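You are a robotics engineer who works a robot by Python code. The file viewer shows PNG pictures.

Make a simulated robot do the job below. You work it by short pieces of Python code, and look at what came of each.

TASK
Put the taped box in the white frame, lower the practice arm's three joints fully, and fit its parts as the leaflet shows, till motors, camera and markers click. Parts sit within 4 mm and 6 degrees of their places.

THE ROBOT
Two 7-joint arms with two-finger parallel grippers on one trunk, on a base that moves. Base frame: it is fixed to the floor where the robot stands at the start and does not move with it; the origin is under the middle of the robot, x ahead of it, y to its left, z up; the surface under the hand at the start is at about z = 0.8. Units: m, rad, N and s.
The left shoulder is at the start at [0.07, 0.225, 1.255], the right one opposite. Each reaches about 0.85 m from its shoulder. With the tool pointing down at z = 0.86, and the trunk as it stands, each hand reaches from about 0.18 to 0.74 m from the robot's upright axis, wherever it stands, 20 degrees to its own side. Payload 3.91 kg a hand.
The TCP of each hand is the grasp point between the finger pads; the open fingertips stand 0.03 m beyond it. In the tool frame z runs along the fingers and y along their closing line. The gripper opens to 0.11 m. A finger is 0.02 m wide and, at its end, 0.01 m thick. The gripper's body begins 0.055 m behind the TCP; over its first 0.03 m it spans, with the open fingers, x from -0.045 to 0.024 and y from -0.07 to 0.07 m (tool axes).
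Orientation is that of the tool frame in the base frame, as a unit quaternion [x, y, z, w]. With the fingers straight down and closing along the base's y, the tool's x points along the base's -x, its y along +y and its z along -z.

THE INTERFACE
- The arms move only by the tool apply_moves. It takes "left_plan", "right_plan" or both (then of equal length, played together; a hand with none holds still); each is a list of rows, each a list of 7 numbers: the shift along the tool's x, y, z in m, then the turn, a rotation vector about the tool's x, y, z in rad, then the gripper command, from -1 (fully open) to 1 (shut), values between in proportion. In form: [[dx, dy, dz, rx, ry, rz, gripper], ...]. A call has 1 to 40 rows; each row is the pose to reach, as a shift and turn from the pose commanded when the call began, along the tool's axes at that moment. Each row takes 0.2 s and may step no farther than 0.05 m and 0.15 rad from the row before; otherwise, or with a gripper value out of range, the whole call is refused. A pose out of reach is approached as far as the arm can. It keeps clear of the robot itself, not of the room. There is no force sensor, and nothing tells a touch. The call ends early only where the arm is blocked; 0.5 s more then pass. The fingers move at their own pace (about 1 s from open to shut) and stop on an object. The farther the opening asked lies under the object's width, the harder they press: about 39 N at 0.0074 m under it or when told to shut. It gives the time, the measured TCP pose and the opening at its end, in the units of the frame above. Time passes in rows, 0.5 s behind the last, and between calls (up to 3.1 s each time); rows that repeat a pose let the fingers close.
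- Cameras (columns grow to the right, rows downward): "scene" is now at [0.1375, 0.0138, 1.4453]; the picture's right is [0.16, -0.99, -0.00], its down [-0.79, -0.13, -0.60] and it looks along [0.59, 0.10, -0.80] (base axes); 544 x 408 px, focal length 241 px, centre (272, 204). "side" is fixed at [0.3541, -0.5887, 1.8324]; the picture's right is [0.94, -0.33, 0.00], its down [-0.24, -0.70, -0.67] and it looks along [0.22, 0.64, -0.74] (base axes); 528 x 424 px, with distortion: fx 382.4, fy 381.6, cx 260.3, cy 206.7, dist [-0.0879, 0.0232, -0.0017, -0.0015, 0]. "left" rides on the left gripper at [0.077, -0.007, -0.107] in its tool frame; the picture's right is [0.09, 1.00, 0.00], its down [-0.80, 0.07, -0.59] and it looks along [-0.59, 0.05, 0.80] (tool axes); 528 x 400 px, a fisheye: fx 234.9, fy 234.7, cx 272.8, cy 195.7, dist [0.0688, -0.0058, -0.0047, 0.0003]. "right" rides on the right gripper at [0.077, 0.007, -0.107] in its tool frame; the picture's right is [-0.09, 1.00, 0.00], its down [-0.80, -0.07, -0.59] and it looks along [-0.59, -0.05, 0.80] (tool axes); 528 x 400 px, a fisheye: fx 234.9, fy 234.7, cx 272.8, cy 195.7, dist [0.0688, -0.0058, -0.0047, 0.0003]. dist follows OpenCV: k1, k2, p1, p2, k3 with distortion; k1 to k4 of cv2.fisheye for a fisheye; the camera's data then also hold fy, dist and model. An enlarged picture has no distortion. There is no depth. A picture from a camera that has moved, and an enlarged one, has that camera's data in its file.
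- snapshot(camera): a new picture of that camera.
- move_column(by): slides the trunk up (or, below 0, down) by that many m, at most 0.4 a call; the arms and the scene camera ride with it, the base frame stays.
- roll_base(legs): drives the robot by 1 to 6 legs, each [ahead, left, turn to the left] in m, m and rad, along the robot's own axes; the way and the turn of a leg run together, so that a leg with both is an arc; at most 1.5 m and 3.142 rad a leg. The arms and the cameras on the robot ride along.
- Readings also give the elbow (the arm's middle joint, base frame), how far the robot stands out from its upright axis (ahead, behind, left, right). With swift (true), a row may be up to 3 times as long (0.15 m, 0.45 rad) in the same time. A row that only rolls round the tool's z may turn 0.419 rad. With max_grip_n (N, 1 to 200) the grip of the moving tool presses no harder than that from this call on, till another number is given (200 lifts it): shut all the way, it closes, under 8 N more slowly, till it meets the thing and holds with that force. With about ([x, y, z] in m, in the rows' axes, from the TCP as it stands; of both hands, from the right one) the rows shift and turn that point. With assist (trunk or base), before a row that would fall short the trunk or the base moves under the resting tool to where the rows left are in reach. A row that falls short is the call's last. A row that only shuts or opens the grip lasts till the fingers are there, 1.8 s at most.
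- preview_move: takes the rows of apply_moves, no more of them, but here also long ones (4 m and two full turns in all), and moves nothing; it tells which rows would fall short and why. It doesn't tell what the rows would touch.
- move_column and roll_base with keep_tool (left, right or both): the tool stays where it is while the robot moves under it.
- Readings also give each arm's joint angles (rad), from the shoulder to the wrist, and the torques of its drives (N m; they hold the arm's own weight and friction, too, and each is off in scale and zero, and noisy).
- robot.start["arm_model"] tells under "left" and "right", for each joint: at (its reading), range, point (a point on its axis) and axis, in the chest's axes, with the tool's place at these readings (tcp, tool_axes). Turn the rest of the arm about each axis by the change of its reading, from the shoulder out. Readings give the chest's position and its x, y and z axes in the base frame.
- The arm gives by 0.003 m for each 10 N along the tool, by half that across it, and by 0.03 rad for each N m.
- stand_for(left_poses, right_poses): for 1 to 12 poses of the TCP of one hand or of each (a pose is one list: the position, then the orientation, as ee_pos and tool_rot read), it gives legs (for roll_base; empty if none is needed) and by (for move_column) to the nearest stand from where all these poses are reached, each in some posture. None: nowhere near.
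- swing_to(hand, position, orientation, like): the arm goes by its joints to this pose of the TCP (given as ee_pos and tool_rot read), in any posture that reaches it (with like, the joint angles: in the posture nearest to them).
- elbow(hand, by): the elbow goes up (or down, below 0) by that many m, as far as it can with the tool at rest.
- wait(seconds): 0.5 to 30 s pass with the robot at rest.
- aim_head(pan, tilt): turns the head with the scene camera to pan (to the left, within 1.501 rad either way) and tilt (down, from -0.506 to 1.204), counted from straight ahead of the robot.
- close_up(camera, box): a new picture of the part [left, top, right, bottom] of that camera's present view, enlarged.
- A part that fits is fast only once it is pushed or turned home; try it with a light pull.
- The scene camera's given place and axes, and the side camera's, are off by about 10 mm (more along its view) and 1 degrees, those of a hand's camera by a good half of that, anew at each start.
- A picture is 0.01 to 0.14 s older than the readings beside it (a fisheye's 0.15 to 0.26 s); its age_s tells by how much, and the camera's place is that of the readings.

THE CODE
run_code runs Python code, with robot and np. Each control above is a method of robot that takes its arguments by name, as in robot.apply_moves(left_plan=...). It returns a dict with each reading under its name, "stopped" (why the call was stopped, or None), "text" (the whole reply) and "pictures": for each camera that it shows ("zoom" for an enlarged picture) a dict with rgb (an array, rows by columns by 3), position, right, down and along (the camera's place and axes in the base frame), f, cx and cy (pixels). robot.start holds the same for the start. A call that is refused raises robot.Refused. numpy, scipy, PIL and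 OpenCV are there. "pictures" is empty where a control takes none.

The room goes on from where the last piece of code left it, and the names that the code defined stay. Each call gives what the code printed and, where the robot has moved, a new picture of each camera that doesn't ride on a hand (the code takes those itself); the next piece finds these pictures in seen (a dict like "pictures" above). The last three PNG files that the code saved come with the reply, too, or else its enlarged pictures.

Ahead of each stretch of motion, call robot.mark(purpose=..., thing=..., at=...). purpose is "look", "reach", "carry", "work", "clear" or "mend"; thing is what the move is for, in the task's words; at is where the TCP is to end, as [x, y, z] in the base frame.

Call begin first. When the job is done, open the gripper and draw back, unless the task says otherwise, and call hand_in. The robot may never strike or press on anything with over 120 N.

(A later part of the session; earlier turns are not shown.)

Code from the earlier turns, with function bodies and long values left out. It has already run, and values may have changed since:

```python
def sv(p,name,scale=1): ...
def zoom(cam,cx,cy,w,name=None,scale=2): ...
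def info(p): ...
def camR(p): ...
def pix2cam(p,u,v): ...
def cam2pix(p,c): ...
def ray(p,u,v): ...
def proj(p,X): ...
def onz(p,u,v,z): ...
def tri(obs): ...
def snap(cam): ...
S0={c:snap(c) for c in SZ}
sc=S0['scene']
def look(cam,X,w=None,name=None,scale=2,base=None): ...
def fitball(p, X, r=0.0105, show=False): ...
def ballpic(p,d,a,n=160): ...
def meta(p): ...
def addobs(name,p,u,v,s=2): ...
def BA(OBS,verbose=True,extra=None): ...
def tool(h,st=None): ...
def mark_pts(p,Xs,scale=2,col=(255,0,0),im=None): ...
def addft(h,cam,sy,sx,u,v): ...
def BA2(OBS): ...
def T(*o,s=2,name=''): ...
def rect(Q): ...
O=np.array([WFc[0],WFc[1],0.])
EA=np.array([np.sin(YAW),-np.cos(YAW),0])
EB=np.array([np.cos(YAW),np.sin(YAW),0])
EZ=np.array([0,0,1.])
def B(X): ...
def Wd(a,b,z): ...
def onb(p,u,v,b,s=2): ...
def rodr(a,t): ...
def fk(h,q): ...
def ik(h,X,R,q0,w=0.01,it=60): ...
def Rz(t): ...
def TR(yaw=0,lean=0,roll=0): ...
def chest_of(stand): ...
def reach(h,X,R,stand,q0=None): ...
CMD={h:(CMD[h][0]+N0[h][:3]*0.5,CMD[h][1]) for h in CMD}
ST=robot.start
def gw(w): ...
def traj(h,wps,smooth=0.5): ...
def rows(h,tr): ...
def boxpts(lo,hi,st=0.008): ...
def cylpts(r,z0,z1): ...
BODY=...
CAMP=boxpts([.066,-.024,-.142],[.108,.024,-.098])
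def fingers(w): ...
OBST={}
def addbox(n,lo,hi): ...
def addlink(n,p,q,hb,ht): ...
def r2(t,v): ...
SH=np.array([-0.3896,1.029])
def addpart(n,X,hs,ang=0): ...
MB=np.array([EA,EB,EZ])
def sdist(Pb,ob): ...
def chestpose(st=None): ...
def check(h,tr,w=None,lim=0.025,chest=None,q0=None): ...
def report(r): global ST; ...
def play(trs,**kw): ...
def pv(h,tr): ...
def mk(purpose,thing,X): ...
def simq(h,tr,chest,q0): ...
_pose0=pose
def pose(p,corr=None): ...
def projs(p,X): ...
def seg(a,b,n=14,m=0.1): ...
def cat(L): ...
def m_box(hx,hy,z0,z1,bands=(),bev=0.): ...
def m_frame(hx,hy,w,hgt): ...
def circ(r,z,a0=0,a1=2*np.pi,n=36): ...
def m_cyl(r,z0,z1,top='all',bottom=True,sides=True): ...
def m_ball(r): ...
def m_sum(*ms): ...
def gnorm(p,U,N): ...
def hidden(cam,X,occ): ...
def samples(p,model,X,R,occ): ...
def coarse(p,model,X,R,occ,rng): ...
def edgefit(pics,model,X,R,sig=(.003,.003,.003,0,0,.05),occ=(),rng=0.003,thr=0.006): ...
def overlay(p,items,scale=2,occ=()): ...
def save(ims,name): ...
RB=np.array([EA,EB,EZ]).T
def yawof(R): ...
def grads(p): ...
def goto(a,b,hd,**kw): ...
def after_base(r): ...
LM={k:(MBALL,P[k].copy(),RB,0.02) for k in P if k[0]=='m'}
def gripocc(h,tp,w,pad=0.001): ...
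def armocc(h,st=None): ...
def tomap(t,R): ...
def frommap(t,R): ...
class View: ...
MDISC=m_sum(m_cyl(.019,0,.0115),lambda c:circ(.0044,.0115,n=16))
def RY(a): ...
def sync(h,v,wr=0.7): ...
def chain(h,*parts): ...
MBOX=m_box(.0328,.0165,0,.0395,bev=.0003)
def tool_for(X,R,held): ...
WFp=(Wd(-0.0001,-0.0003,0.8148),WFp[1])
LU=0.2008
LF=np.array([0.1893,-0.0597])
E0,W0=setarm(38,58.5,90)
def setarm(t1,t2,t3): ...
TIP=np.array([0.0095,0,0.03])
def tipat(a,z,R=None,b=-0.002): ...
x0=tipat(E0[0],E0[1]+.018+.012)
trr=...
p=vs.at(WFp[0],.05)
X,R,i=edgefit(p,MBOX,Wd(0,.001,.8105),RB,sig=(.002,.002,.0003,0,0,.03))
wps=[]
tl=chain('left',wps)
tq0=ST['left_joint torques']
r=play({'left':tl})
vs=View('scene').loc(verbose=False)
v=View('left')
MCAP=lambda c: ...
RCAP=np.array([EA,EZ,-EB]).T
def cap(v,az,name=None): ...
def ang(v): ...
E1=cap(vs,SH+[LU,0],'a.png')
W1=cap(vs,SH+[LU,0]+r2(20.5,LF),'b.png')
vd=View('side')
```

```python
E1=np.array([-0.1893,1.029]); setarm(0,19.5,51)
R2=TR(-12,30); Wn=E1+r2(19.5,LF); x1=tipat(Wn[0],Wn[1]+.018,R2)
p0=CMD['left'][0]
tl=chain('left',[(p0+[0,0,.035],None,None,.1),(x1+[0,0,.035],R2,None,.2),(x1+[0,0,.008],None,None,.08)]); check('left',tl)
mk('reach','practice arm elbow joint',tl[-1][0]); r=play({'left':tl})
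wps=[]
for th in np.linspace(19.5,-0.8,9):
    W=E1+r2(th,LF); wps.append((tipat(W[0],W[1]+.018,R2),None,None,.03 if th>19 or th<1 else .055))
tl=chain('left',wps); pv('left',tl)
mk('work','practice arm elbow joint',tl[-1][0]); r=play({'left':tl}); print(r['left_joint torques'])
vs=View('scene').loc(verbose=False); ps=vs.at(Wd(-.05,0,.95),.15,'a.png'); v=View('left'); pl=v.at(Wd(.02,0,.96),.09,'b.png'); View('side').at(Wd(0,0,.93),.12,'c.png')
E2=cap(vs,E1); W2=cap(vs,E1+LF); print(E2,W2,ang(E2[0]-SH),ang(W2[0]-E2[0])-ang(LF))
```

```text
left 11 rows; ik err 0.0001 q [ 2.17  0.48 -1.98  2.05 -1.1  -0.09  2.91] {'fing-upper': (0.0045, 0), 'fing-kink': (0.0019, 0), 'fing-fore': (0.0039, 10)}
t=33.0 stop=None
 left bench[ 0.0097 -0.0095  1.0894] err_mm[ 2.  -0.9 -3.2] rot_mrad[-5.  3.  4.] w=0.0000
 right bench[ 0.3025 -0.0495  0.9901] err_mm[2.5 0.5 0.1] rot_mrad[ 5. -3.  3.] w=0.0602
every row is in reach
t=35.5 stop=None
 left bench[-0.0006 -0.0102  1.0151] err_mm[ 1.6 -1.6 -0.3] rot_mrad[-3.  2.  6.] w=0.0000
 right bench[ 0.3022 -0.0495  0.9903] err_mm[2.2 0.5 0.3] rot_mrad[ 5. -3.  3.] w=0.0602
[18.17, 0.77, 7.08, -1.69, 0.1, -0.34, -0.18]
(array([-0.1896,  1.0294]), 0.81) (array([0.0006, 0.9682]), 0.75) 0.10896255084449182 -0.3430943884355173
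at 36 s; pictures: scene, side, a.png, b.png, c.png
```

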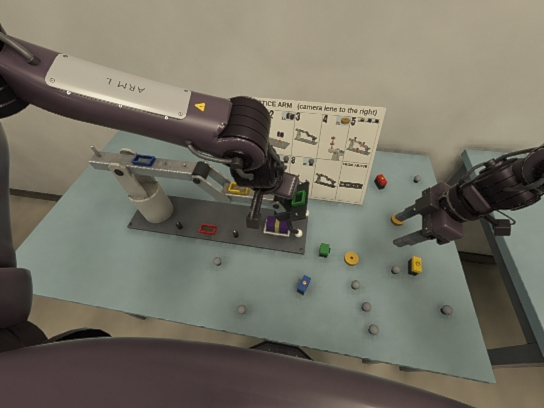

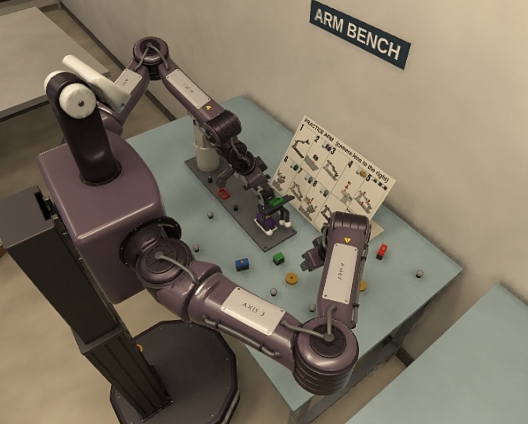

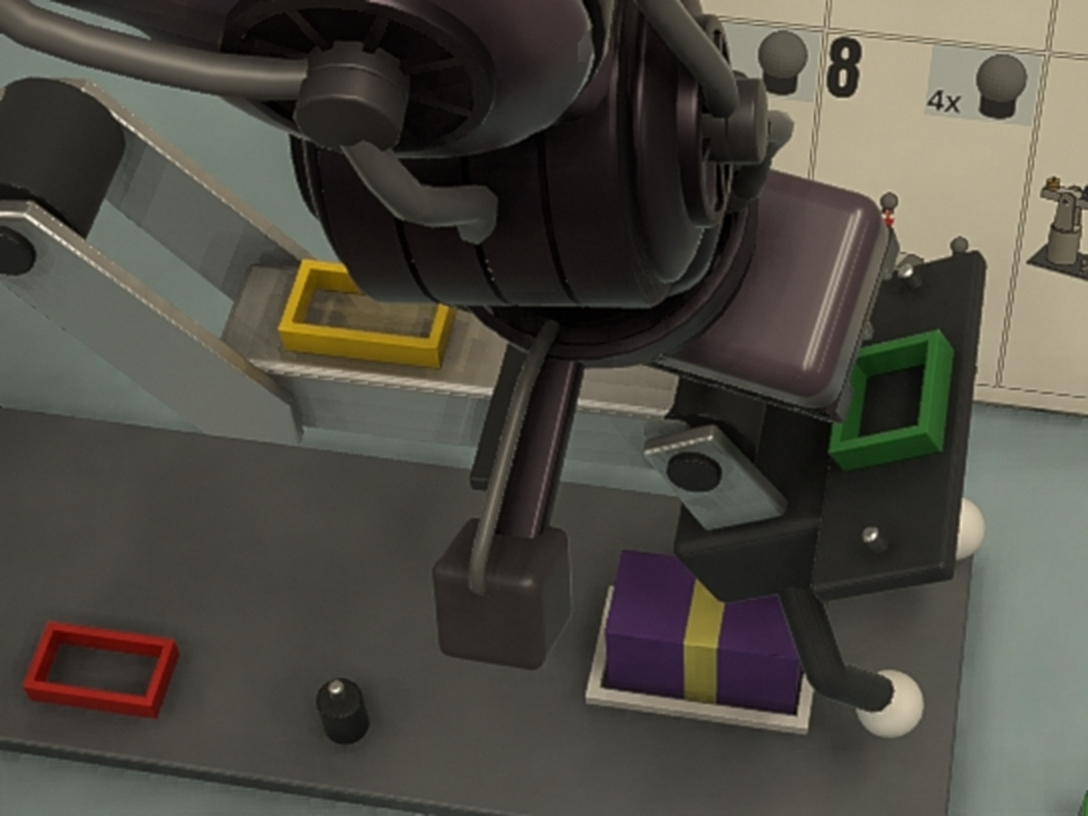

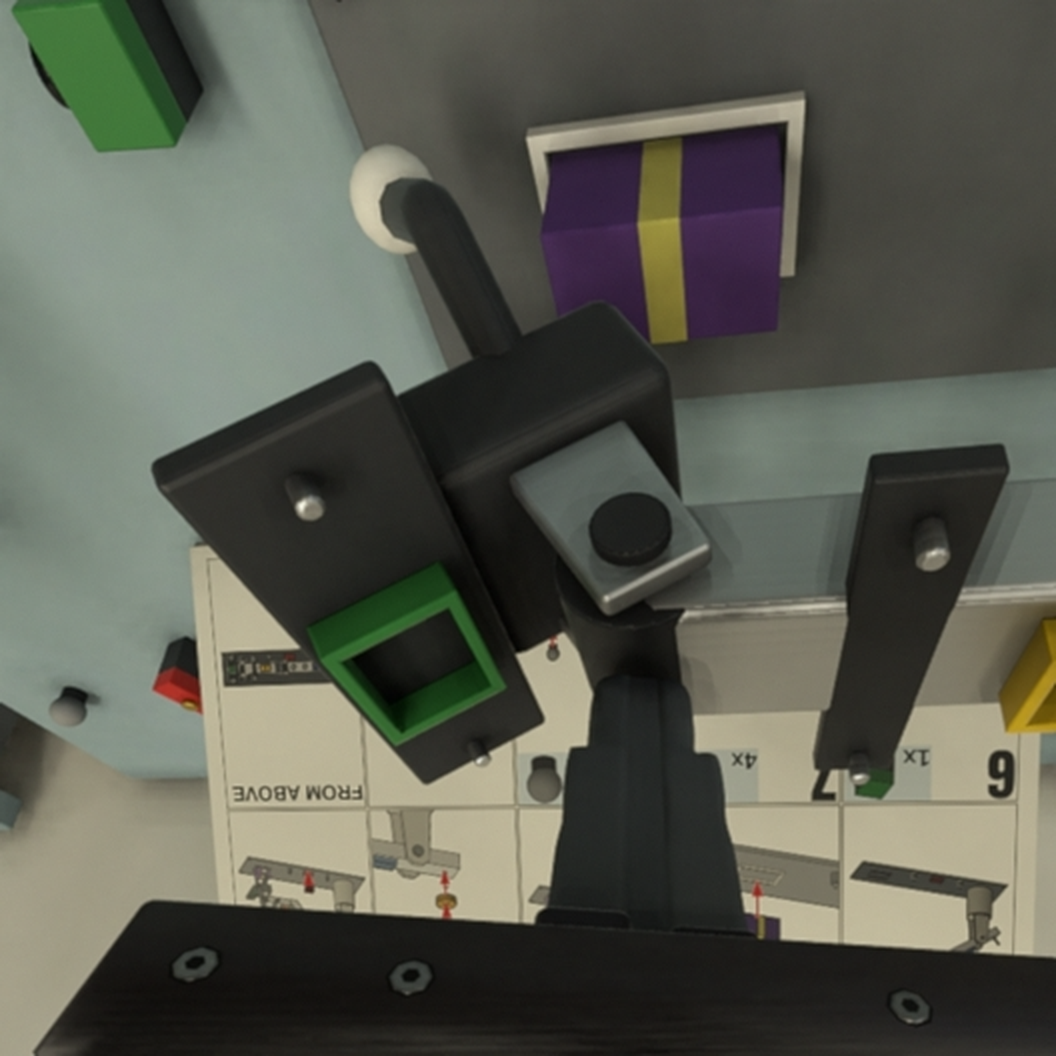

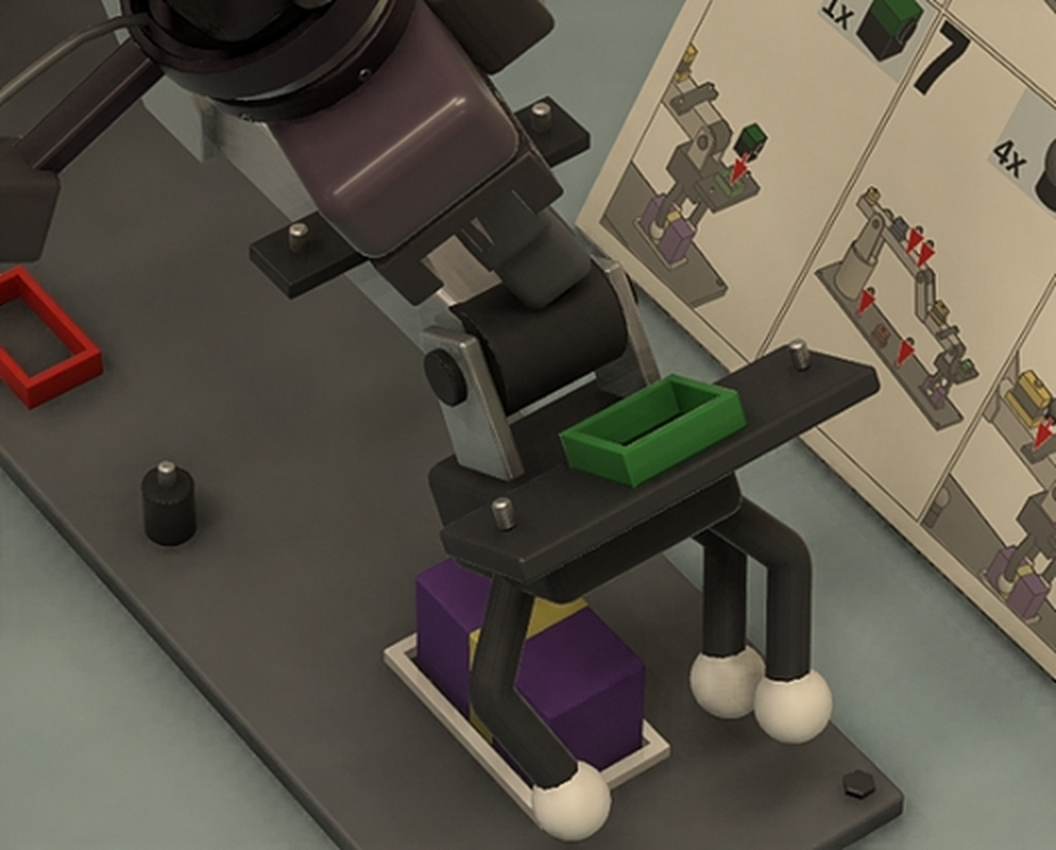

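```python
pS=View('side').at(Wd(0,0,.93),.12)
G=[B(T((pl,308,628),(ps,927,432),(pS,628,453))),B(T((pl,399,745),(ps,939,331),(pS,740,388))),B(T((pl,441,590),(ps,830,450),(pS,559,434))),B(T((pl,503,690),(pS,673,375)))]
for g in G: print(g)
W2=np.array([0.0003,0.9685]); Cg=(G[0]+G[1])/2; Ci=(G[2]+G[3])/2; phi=ang((Cg-Ci)[[0,2]]); print(phi,r2(-phi,Cg[[0,2]]-W2),r2(-phi,Ci[[0,2]]-W2))
wb=B(T((pl,390,199),(ps,891,704),(pS,571,799))); print(wb,ang(wb[[0,2]]-W2)+90,np.linalg.norm(wb[[0,2]]-W2))
print(B(T((pl,310,506),(ps,870,534),(pS,500,506))),B(T((pl,933,553),(pS,297,230))),B(T((pl,861,774),(pS,541,110))))
```

```text
[0.6413 0.1325 0.9841] [3.86, 1.57, 2.3]
 [0.677  0.1444 0.9865] [0.69, 1.03, 0.39]
 [0.6323 0.1569 0.9733] [0.91, 1.23, 0.41]
 [0.6686 0.1684 0.972 ] [0.7, 0.7]
[ 0.0653 -0.018   0.9841]
[0.0643 0.0196 0.9865]
[ 0.0394 -0.0196  0.9733]
[0.0389 0.0185 0.972 ]
26.287166925751876 [ 0.0653 -0.0135] [ 0.0367 -0.0135]
 [0.6266 0.1273 0.8591] [0.31, 0.46, 0.19]
[ 0.066  -0.0336  0.8591] 30.998488665202977 0.12759913567794895
 [0.6093 0.1358 0.9763] [0.56, 0.25, 0.72]
 [0.5872 0.2364 0.9874] [0.08, 0.08]
 [0.6644 0.2603 0.9864] [0.16, 0.16]
[ 0.0529 -0.0477  0.9763] [-0.0498 -0.0397  0.9874] [-0.0503  0.0411  0.9864]
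at 36 s; pictures: 268_zoom.png
```

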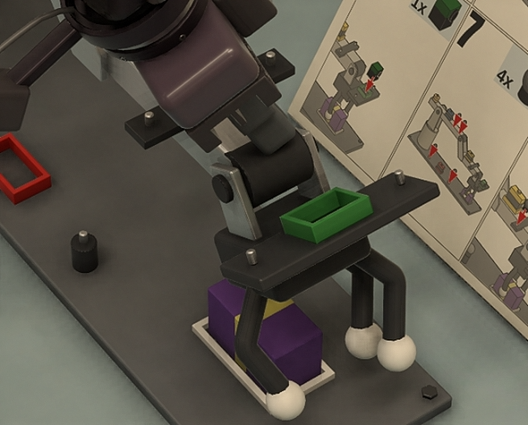

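```python
E1=np.array([-0.1895,1.029]); LF=W2-E1; setarm(0,0,31)
R3=TR(-22,30); CL=np.array([.0635,-.017]); C0=W2+r2(31,CL); x2=tipat(C0[0],C0[1],R3,b=-0.003)
p0=CMD['left'][0]
tl=chain('left',[(p0+[0,0,.022],None,None,.08),(x2+[0,0,.022],R3,None,.12),(x2+[0,0,.007],None,None,.06)]); check('left',tl)
mk('reach','practice arm wrist joint',tl[-1][0]); r=play({'left':tl})
wps=[(tipat(*(W2+r2(th,CL)),R3,b=-0.003),None,None,.03) for th in np.linspace(31,0,6)]
wps.append((wps[-1][0]-[0,0,.005],None,None,.015))
tl=chain('left',wps); pv('left',tl)
mk('work','practice arm wrist joint',tl[-1][0]); r=play({'left':tl}); print(r['left_joint torques'])
vs=View('scene').loc(verbose=False); ps=vs.at(Wd(-.05,0,.93),.15,'a.png'); v=View('left').loc(); pl=v.at(Wd(.03,0,.93),.09,'b.png'); vd=View('side'); vd.at(Wd(0,0,.91),.12,'c.png')
print(B(v.tool()[0]+v.tool()[1]@TIP))
Xw=Wd(0.0003,-.0336,.841); X,_,i=edgefit([vs.at(Xw),vd.at(Xw),v.at(Xw)],m_ball(.011),Xw,RB,sig=(.004,.004,.004,0,0,0),rng=.008); print(B(X),i)
print(cap(vs,E1),cap(vs,W2))
```

```text
left 8 rows; ik err 0.0001 q [ 1.96  0.37 -1.99  1.96 -0.99 -0.25  2.75] {'fing-fore': (0.0022, 0), 'fing-bar': (0.0204, 0), 'fing-camplate': (0.0036, 7)}
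t=37.6 stop=None
 left bench[ 0.0647 -0.01    1.0233] err_mm[ 3.8 -0.7 -1.1] rot_mrad[1. 5. 1.] w=0.0000
 right bench[ 0.3024 -0.0492  0.9901] err_mm[2.4 0.8 0.1] rot_mrad[ 5. -3.  3.] w=0.0602
every row is in reach
t=40.2 stop=None
 left bench[ 0.0642 -0.0101  0.9805] err_mm[ 3.  -0.9  3.3] rot_mrad[7. 3. 3.] w=0.0000
 right bench[ 0.3027 -0.0493  0.99  ] err_mm[ 2.7  0.7 -0. ] rot_mrad[ 5. -3.  3.] w=0.0602
[15.26, 1.73, 4.87, 0.08, -0.3, 0.55, -0.13]
left loc [-1.03  0.21 -0.52] [-0.9 -2.1 -2.5] {'m6': 0.09, 'm8': 0.07, 'red': 0.23, 'yellow': 0.35, 'green': 0.14, 'D1': 0.1, 'D2': 0.1, 'box': 0.15}
[ 0.0661 -0.0042  0.9497]
[ 0.0018 -0.0359  0.8415] {'inl': 0.45, 'n': 114, 'sd': array([0.26, 0.19, 0.57, 0.  , 0.  , 0.  ])}
(array([-0.1896,  1.0291]), 0.81) (array([-0.0004,  0.9656]), 0.81)
at 40 s; pictures: scene, side, a.png, b.png, c.png
```

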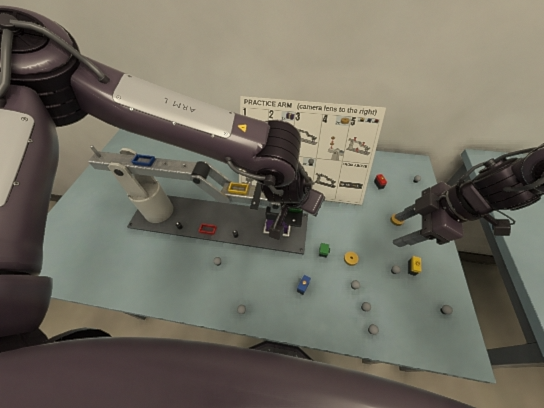

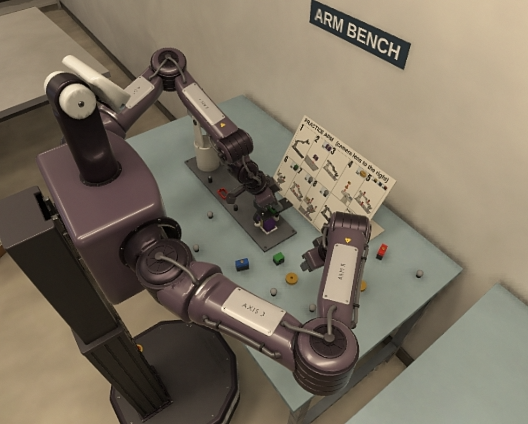

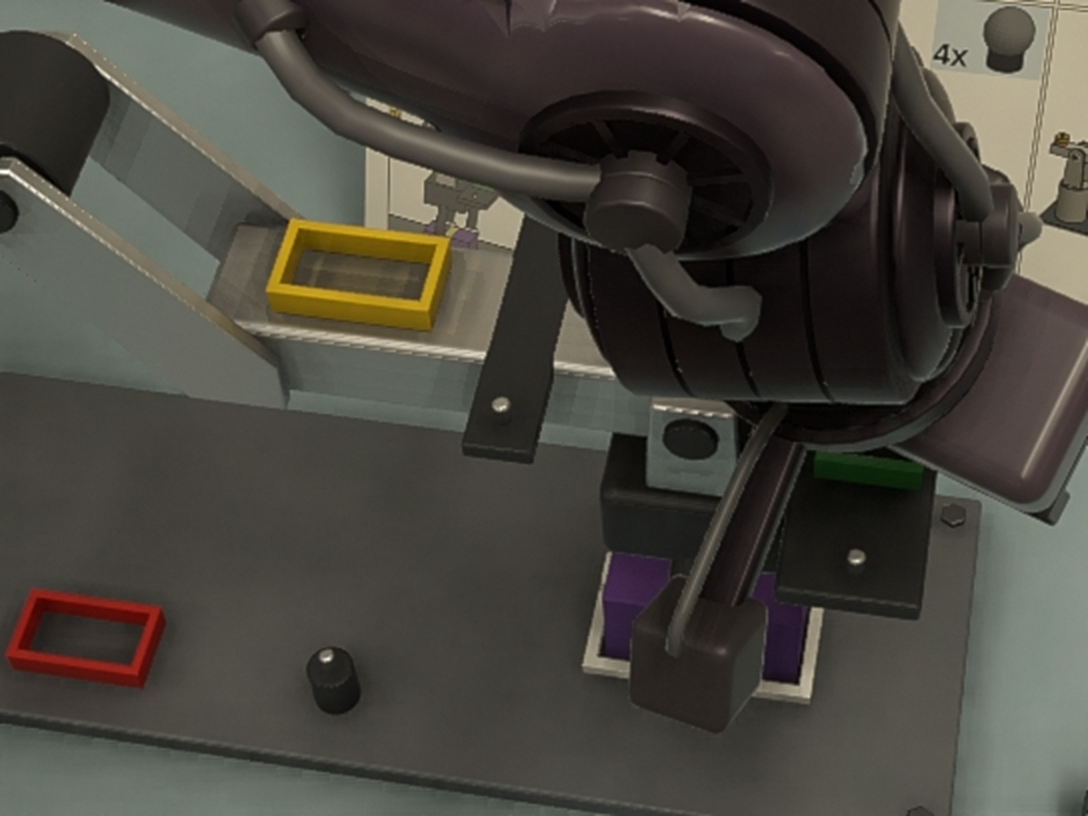

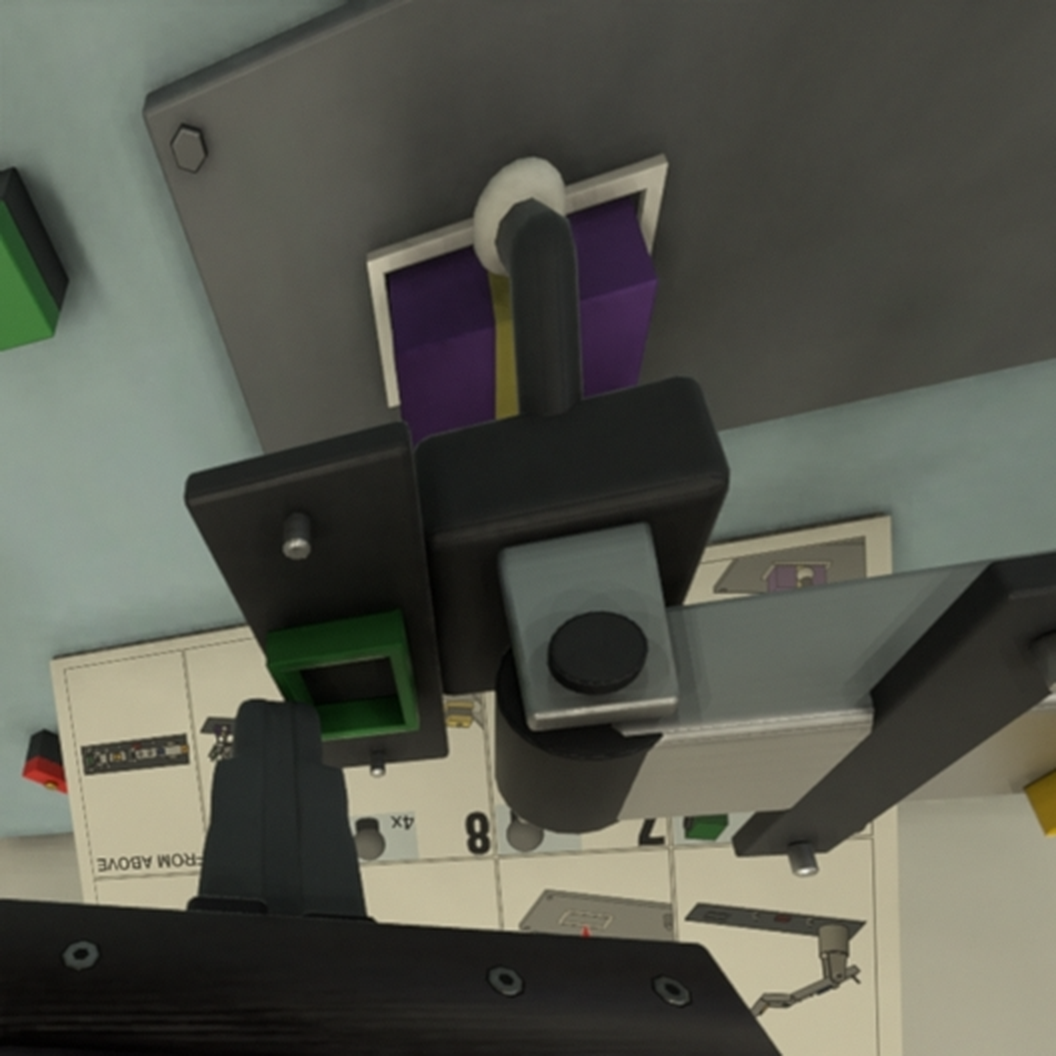

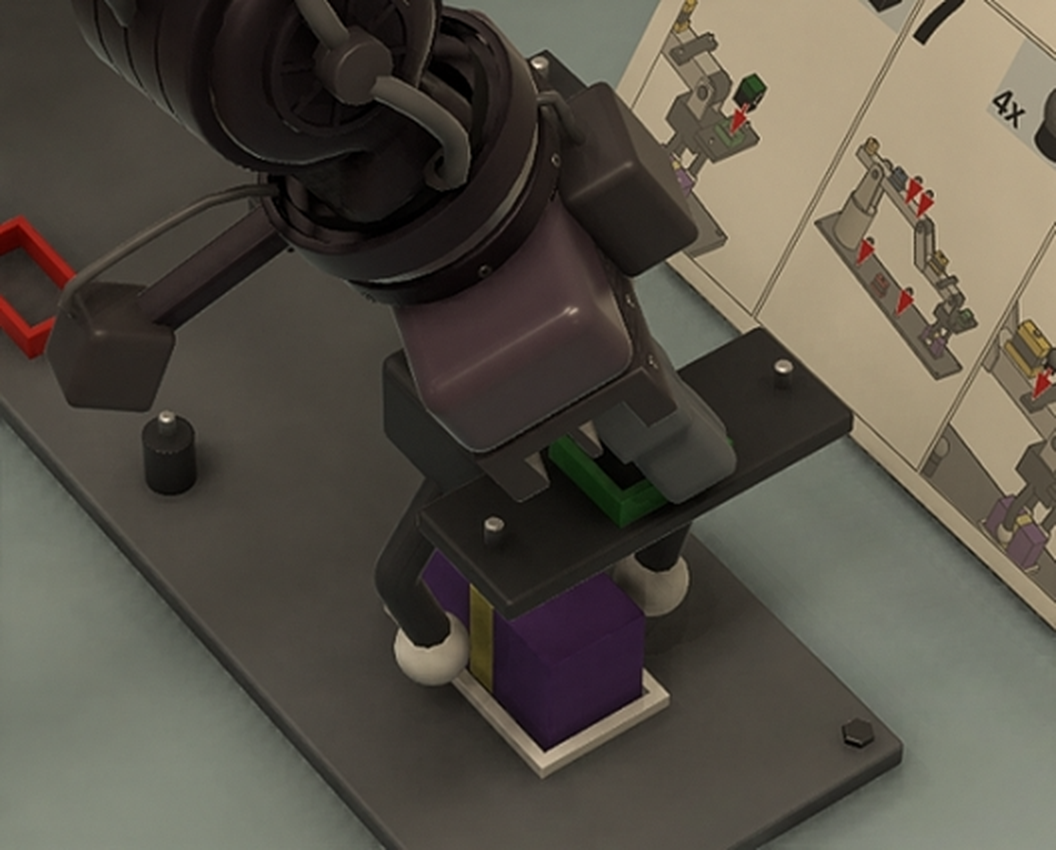

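```python
def armstate():
    vs=View('scene').loc(verbose=False); v=View('left').loc(verbose=False); vd=View('side')
    Xw=Wd(0.0003,-.0336,.838); X,_,i=edgefit([vd.at(Xw),v.at(Xw)],m_ball(.011),Xw,RB,sig=(.004,.004,.004,0,0,0),rng=.006)
    e=cap(vs,E1)[0]; w=cap(vs,[0,.966])[0]; print('ball',B(X),i['inl'],'elbow',e,'wrist',w,'tip',B(v.tool()[0]+v.tool()[1]@TIP),'angles',ang(e-SH),ang(w-e),ang(B(X)[[0,2]]-w)+90)
    return vs,v,vd
armstate()
tl=chain('left',[(CMD['left'][0]+Wd(-.001,0,-.005)-O,None,None,.012)])
r=play({'left':tl}); print(r['left_joint torques'])
vs,v,vd=armstate(); v.at(Wd(.03,0,.93),.09,'b.png')
```

```text
ball [-0.0005 -0.0322  0.8368] 0.71 elbow [-0.1896  1.0291] wrist [-0.0002  0.9656] tip [ 0.066  -0.0042  0.9497] angles 0.04268453644134865 -18.55664746389607 -0.11695533879967002
t=41.3 stop=None
 left bench[ 0.0641 -0.0103  0.9804] err_mm[ 3.8 -1.   8.2] rot_mrad[11. -3.  2.] w=0.0000
 right bench[ 0.3026 -0.0503  0.9903] err_mm[ 2.6 -0.3  0.3] rot_mrad[ 5. -3.  3.] w=0.0602
[10.67, 1.62, 1.24, -0.21, -0.82, 1.42, -0.15]
ball [-0.0006 -0.0322  0.8368] 0.73 elbow [-0.1896  1.0291] wrist [-0.0005  0.9656] tip [ 0.0659 -0.0042  0.9494] angles 0.030094429339107488 -18.559558262662193 -0.03850885810800264
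at 41 s; pictures: scene, side, b.png
```

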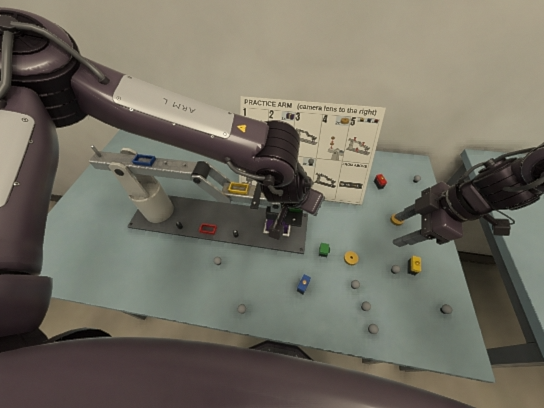

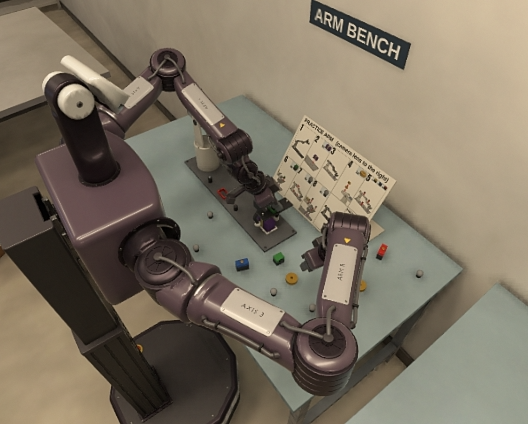

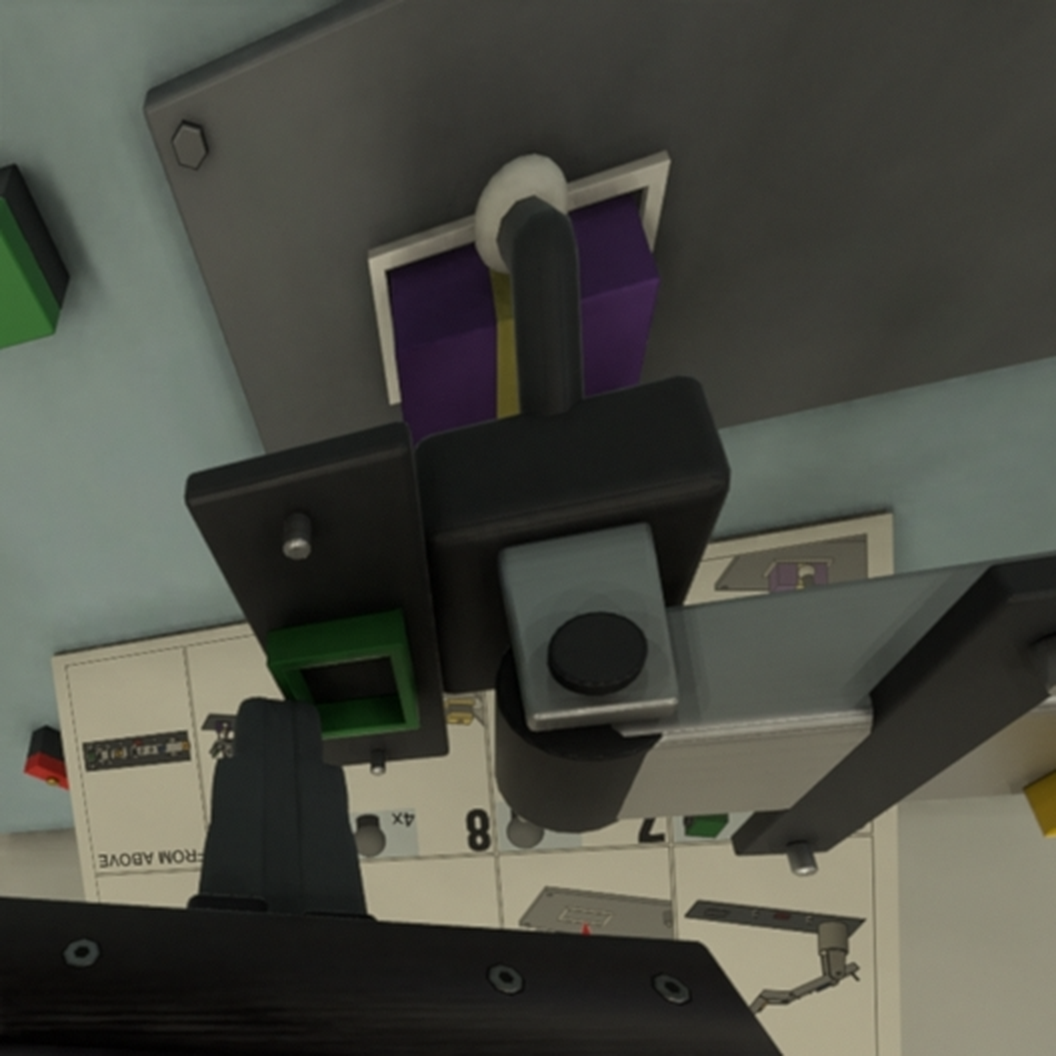

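```python
W2=np.array([-0.0002,0.9656]); E1=np.array([-0.1896,1.029]); LF=W2-E1; setarm(0,0,0)
for n,uv in {'R leg foot':(344,300),'R leg foot2':(351,299),'L leg foot':(131,329),'t2 leg':(375,296)}.items(): print(n,B(onz(sc,*uv,0.0)))
sdn=snap('side'); x,y,th=ST['robot x, y, heading']
def robf(X): return Rz(-th)@(X-[x,y,0])
def onrob(u,v,axis,val):
    t,d=ray(sdn,u,v); t=robf(t); d=Rz(-th)@d; return t+d*(val-t[axis])/d[axis]
print('chest lower back corner',onrob(117,302,1,-.14),'upper back',onrob(68,226,1,-.14),'upper front',onrob(155,195,1,-.14),'column front top',onrob(116,333,1,-.07),'base front',onrob(240,390,2,.15))
import itertools,time
def ikok(h,X,R,stand,seeds):
    best=(9,None)
    for q0 in seeds:
        c,Rc=chest_of(stand); q,e=ik(h,Rc.T@(X-c),Rc.T@R,q0,it=25)
        if e<best[0]: best=(e,q)
        if e<5e-4: break
    return best
sr=[np.array([1.5,.4,-2.3,1.0,-.5,.8,1.0])]; sl=[np.array([1.6,0,-2.1,1.2,-.9,.2,2.2])]
Xred=LM['red'][1]+[0,0,.045]; Rred=TR(112.9,24); XD2=LM['D2'][1]+[0,0,.03]
t0=time.time()
for a0,b0,hd,dz in itertools.product([.1,.15,.19],[-.44,-.40,-.36],[-20,-10,0],[0,-.08]):
    s=(a0,b0,hd,dz); e1,q1=ikok('right',Xred,Rred,s,sr); e2,q2=ikok('left',XD2,TR(-40,18),s,sl)
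    if e1<.02 and e2<.03: print(s,round(e1,3),q1.round(2),round(e2,3),q2.round(2))
print(time.time()-t0)
```

```text
R leg foot [ 0.473  -0.2343  0.    ]
R leg foot2 [ 0.5145 -0.2342  0.    ]
L leg foot [-0.7217 -0.2318  0.    ]
t2 leg [ 0.6572 -0.2359  0.    ]
chest lower back corner [-0.0304 -0.14    1.1358] upper back [-0.0363 -0.14    1.3861] upper front [ 0.1095 -0.14    1.3675] column front top [-0.0743 -0.07    0.9109] base front [ 0.2034 -0.1661  0.15  ]
(0.1, -0.36, -10, 0) 0.005 [ 1.4  -0.01 -2.57  0.39 -0.6   1.18  0.44] 0.0 [ 1.43 -0.39 -2.12  0.91 -0.89 -0.05  2.43]
(0.1, -0.36, -10, -0.08) 0.0 [ 1.66  0.08 -2.57  0.7  -0.58  1.16  0.53] 0.0 [ 1.61 -0.32 -2.    1.08 -1.   -0.01  2.51]
(0.1, -0.36, 0, 0) 0.0 [ 1.58  0.34 -2.57  0.85 -0.46  0.97  0.57] 0.023 [ 0.63 -0.4  -0.94  0.87 -0.6  -1.2   0.92]
(0.15, -0.4, 0, 0) 0.0 [ 1.41  0.11 -2.57  0.42 -0.51  1.16  0.58] 0.0 [ 1.15 -0.4  -1.6   0.64 -1.01 -0.42  1.76]
(0.15, -0.4, 0, -0.08) 0.0 [ 1.68  0.21 -2.57  0.75 -0.53  1.12  0.64] 0.0 [ 1.56 -0.4  -1.97  0.92 -1.    0.03  2.27]
(0.15, -0.36, -10, 0) 0.0 [ 1.37 -0.11 -2.57  0.32 -0.63  1.18  0.48] 0.0 [ 1.47 -0.2  -2.1   1.17 -0.87 -0.14  2.47]
(0.15, -0.36, -10, -0.08) 0.0 [ 1.68  0.03 -2.55  0.76 -0.5   1.11  0.67] 0.0 [ 1.64 -0.14 -1.99  1.33 -0.99 -0.09  2.55]
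(0.15, -0.36, 0, 0) 0.0 [ 1.59  0.28 -2.54  0.88 -0.44  0.93  0.66] 0.0 [ 1.35 -0.4  -2.    0.92 -0.93 -0.15  2.23]
(0.15, -0.36, 0, -0.08) 0.0 [ 1.8   0.34 -2.53  1.06 -0.54  0.95  0.66] 0.0 [ 1.62 -0.38 -2.    1.12 -0.98 -0.    2.43]
(0.19, -0.4, 0, 0) 0.0 [ 1.42  0.06 -2.57  0.45 -0.47  1.13  0.68] 0.0 [ 1.46 -0.33 -2.14  0.98 -0.82 -0.01  2.29]
(0.19, -0.4, 0, -0.08) 0.0 [ 1.68  0.15 -2.54  0.75 -0.52  1.09  0.71] 0.0 [ 1.64 -0.27 -2.03  1.15 -0.93  0.03  2.36]
(0.19, -0.36, -10, 0) 0.0 [ 1.39 -0.15 -2.57  0.38 -0.56  1.14  0.6 ] 0.0 [ 1.5  -0.07 -2.1   1.34 -0.85 -0.2   2.47]
(0.19, -0.36, -10, -0.08) 0.0 [ 1.68 -0.03 -2.52  0.75 -0.51  1.09  0.72] 0.0 [ 1.66 -0.01 -2.    1.49 -0.98 -0.13  2.55]
(0.19, -0.36, 0, 0) 0.0 [ 1.58  0.22 -2.5   0.88 -0.46  0.9   0.7 ] 0.0 [ 1.47 -0.29 -2.11  1.15 -0.85 -0.11  2.37]
(0.19, -0.36, 0, -0.08) 0.0 [ 1.78  0.28 -2.49  1.06 -0.55  0.92  0.72] 0.0 [ 1.64 -0.24 -1.99  1.3  -0.96 -0.06  2.45]
2.0533668994903564
at 41 s; pictures: none, as the robot has not moved
```

```python
ZT=0.8000
def check(h,tr,w=None,lim=0.02,chest=None,q0=None,other=True,held=None):
    c,Rc=chest or chestpose(); q=np.array(ST[h+'_joint angles']) if q0 is None else q0; res={}; emax=0
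    obs=dict(OBST)
    if other:
        for k,(cc,hs,R) in enumerate(armocc('left' if h=='right' else 'right')): obs['other']=None; obs['other%d'%k]=(B(cc),hs,RB.T@R)
        del obs['other']
    qs=[]
    for i,(X,R,g) in enumerate(tr):
        q,e=ik(h,Rc.T@(X-c),Rc.T@R,q); emax=max(emax,e); ps=c+fk(h,q)[2]@Rc.T
        ww=max((1-g)*0.055,w or 0)
        sets={'body':(X+BODY@R.T,0),'cam':(X+CAMP@R.T,0),'fing':(X+fingers(ww)@R.T,0),'forearm':(np.linspace(ps[3],ps[4],15),.05),'elbow':(ps[3:4],.075)}
        if held is not None: sets['held']=(X+held@R.T,0)
        for sn,(Pw,r) in sets.items():
            Pb=(Pw-O)@MB.T
            for on,ob in obs.items():
                d=sdist(Pb,ob).min()-r
                if d<lim and d<res.get((sn,on),(9,))[0]: res[sn,on]=(round(float(d),4),i)
    print(h,len(tr),'rows; ik err',round(emax,4),'q',q.round(2),{a+'-'+b:v for (a,b),v in res.items()})
    return q
def disc_grasp(X,R): return np.array([X[0],X[1],ZT+.0018])+R[:,0]*0+ (lambda u:u*0.0060)(np.r_[R[:2,0]/np.linalg.norm(R[:2,0]),0])-R@TIP
RD1=TR(-50,15); gD=disc_grasp(LM['D1'][1],RD1); print(RD1.T@(LM['D1'][1]+[0,0,.007]-gD))
p0=CMD['left'][0]; CMD['left']=(p0+Wd(.002,-.001,0)-O,CMD['left'][1]); p0=CMD['left'][0]
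tl=chain('left',[(p0+[0,0,.03],None,None,.08),(Wd(.13,-.07,.995),TR(-35,22),gw(.03),.18),(gD+[0,0,.075],RD1,gw(.055),.18),(gD+[0,0,.022],None,None,.1)]); check('left',tl); pv('left',tl)
```

```text
[0.0025 0.     0.0271]
left 14 rows; ik err 0.0001 q [ 1.6  -0.23 -2.14  1.33 -0.82 -0.02  2.31] {'fing-camplate': (-0.0033, 0), 'body-other2': (0.0177, 10), 'fing-D1': (0.0121, 13)}
every row is in reach
at 41 s; pictures: scene, side
```

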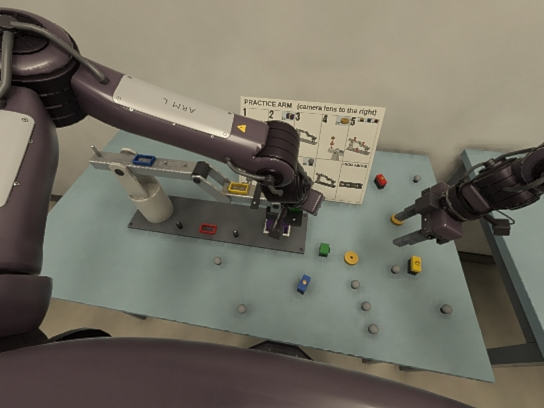

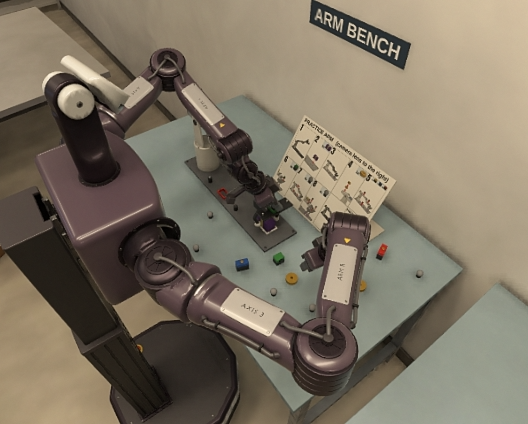

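```python
trr=chain('right',[(Wd(.42,-.06,1.0),TR(95,24),None,.15)]); check('right',trr,other=False); pv('right',trr)
mk('reach','first disc',gD); r=play({'left':tl,'right':trr})
v=View('left').loc(); sync('left',v,0.3); p=v.at(LM['D1'][1],.05); save(overlay(p,[LM['D1'][:3]],occ=v.occ()),'a.png')
vs=View('scene').loc(); vd=View('side').loc()
s1=vs.at(Wd(-.39,0,1.05),.09,'b.png'); d1=vd.at(Wd(-.37,0,1.05),.09,'c.png')
```

```text
right 7 rows; ik err 0.0001 q [ 1.8   1.31 -1.88  1.66 -1.36  0.45  0.29] {}
every row is in reach
t=45.4 stop=None
 left bench[ 0.218  -0.0634  0.8562] err_mm[-1.2  1.6  1. ] rot_mrad[-4.  8.  1.] w=0.0556
 right bench[ 0.4198 -0.0593  1.0004] err_mm[-0.2  0.7  0.4] rot_mrad[ 6.  2. -5.] w=0.0602
left loc [-1.02 -0.88  0.38] [-0.3  1.   0.2] {'m3': 0.09, 'm4': 0.25, 'm6': 0.17, 'm7': 0.03, 'green': 0.36, 'D1': 0.15}
sync left [-2.04  0.31  1.02] [-2.1  9.5  1.1]
scene loc [ 0.1  -0.13 -0.31] [-0.5 -0.2  0.2] {'m1': 0.08, 'm2': 0.06, 'm3': 0.06, 'm4': 0.07, 'm5': 0.07, 'm6': 0.06, 'm7': 0.06, 'm8': 0.14, 'blue': 0.23, 'yellow': 0.16}
side loc [-1.44  0.15 -0.73] [-1.7  0.2 -2.1] {'m2': 0.3, 'blue': 0.35}
at 45 s; pictures: scene, side, a.png, b.png, c.png
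```

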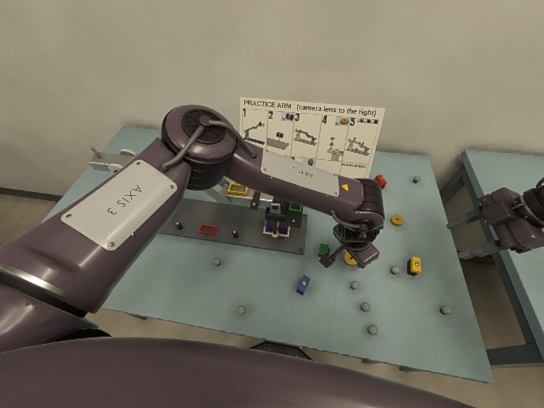

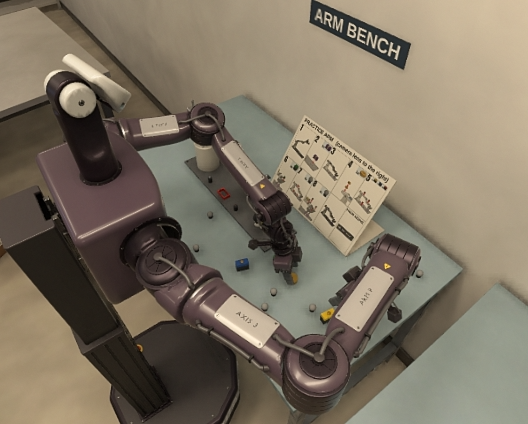

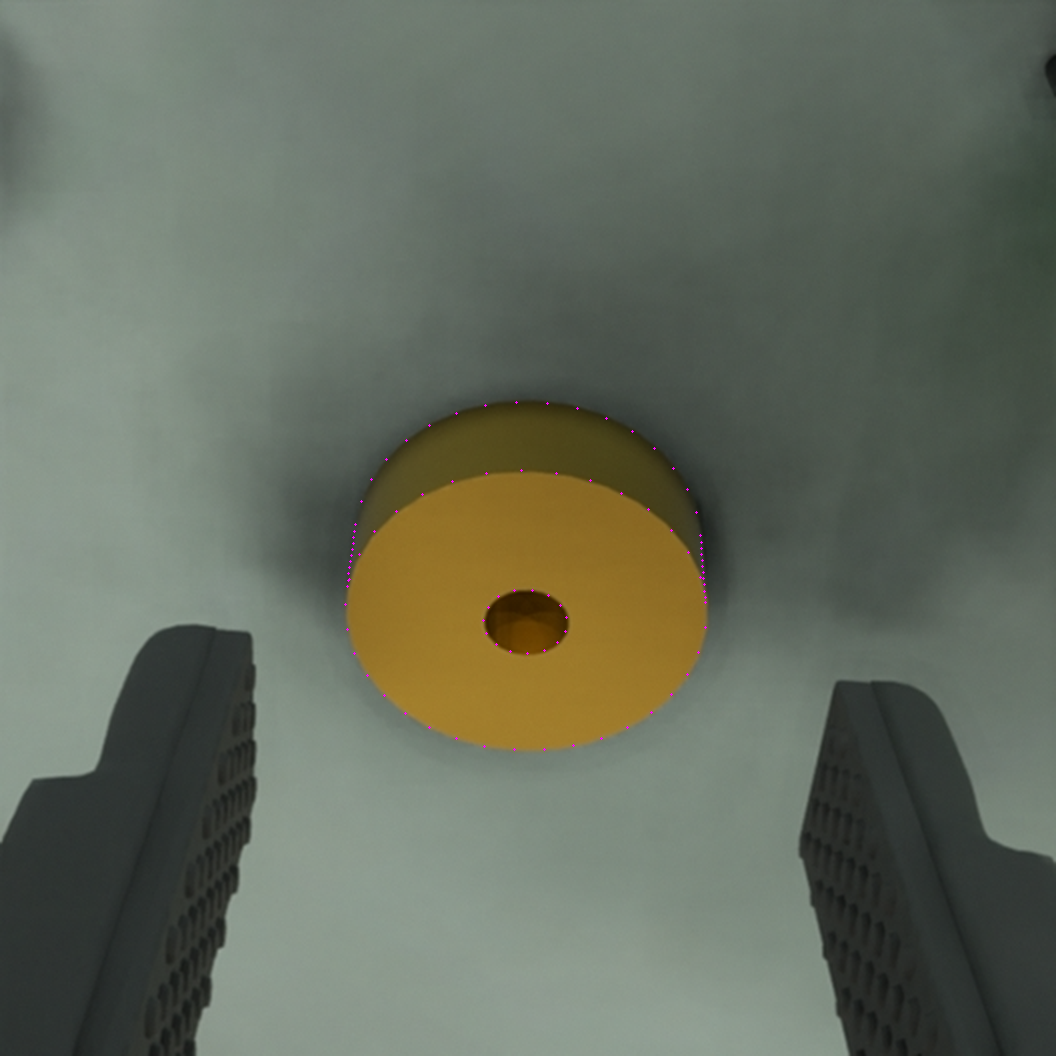

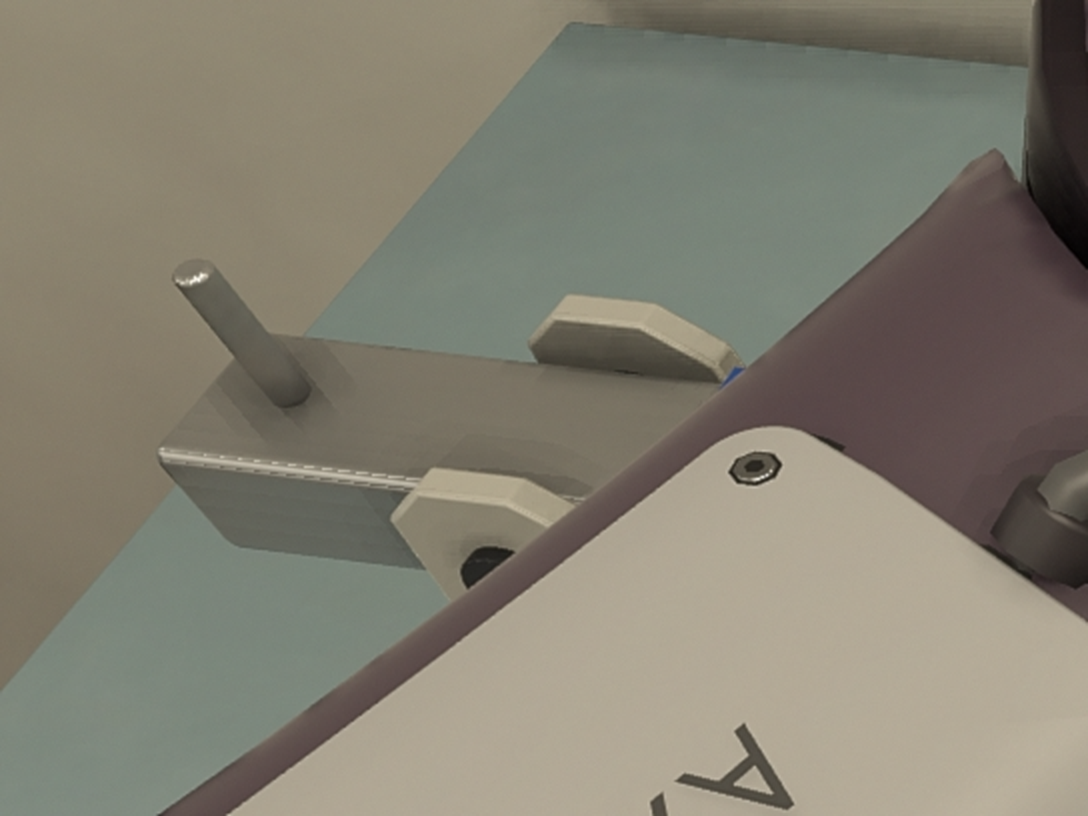

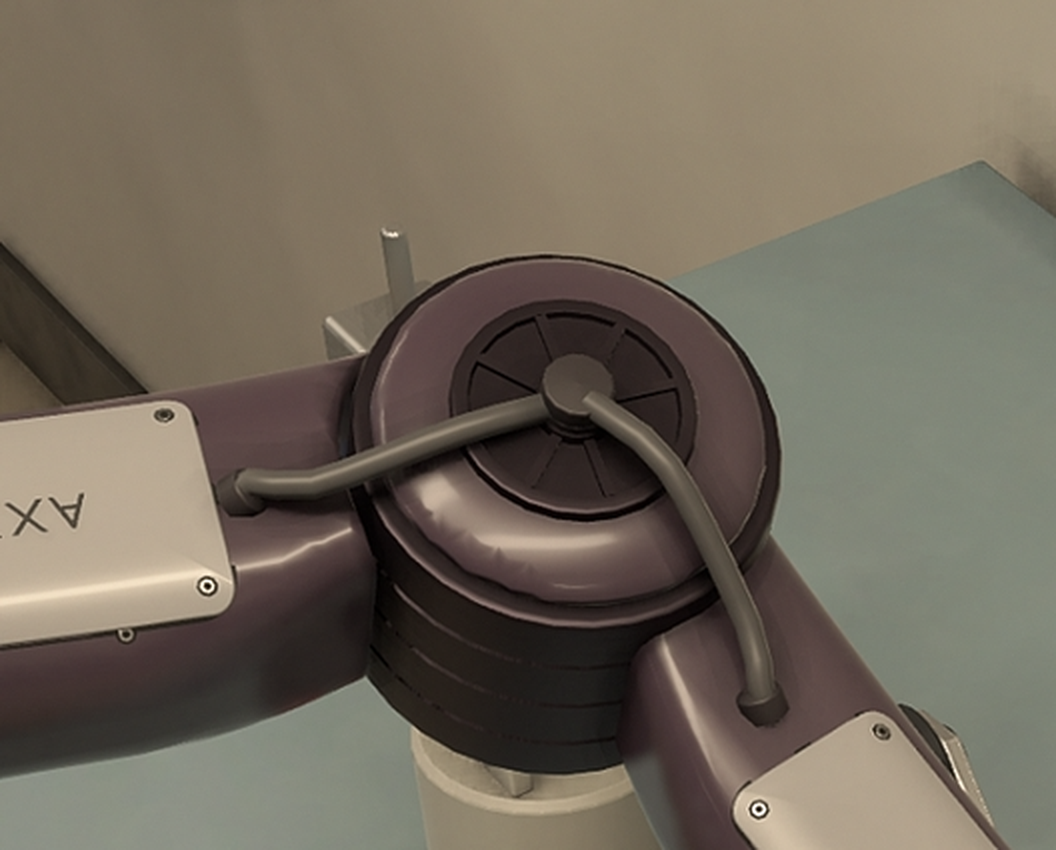

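```python
SIDEP=_pose0(S0['side']); print(vd.P0[0]-SIDEP[0]); vd.set(SIDEP)
tp=B(T((s1,193,272),(d1,391,232))); print(tp,onb(s1,193,272,0),onb(s1,291,391,0))
print('pin dia',np.linalg.norm(onb(s1,218,335,0)-onb(s1,250,312,0)))
tl=chain('left',[(gD+[0,0,.008],RD1,gw(.05),.05),(gD,None,None,.03)],1.0)
r=play({'left':tl},max_grip_n=20)
del LM['D1'],OBST['D1']
v=View('left').loc(); X0=Wd(.2228,-.062,ZT); p=v.at(X0,.04)
X,R,i=edgefit(p,MDISC,X0,RB,sig=(.002,.002,.0003,.01,.01,0),occ=v.occ()); t,Rt=v.tool(); print(B(X),i,B(t+Rt@TIP))
HELD=(Rt.T@(X-t),Rt.T@R); print(HELD[0]); save(overlay(p,[(MDISC,X,R)],occ=v.occ()),'a.png')
```

```text
[0. 0. 0.]
 [0.5089 0.6298 1.0791] [0.14, 0.14]
[-0.449  -0.001   1.0791] [-0.4504  0.      1.0782] [-0.45   -0.      1.0462]
pin dia 0.01484345695158516
t=48.2 stop=None
 left bench[ 0.2188 -0.0646  0.831 ] err_mm[-0.5  0.3 -2.2] rot_mrad[ 1. -2.  0.] w=0.0367
 right bench[ 0.4197 -0.0596  1.0004] err_mm[-0.3  0.4  0.4] rot_mrad[ 6.  2. -5.] w=0.0602
left loc [-1.15 -0.37  0.23] [-0.7  2.3 -0.5] {'m3': 0.15, 'm4': 0.19, 'm7': 0.13, 'green': 0.2}
[ 0.2223 -0.0617  0.8001] {'inl': 1.0, 'n': 57, 'sd': array([0.26, 0.17, 0.25, 6.78, 6.11, 0.  ])} [ 0.2164 -0.0667  0.8005]
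[ 0.0021 -0.      0.0325]
at 48 s; pictures: scene, side, a.png
```

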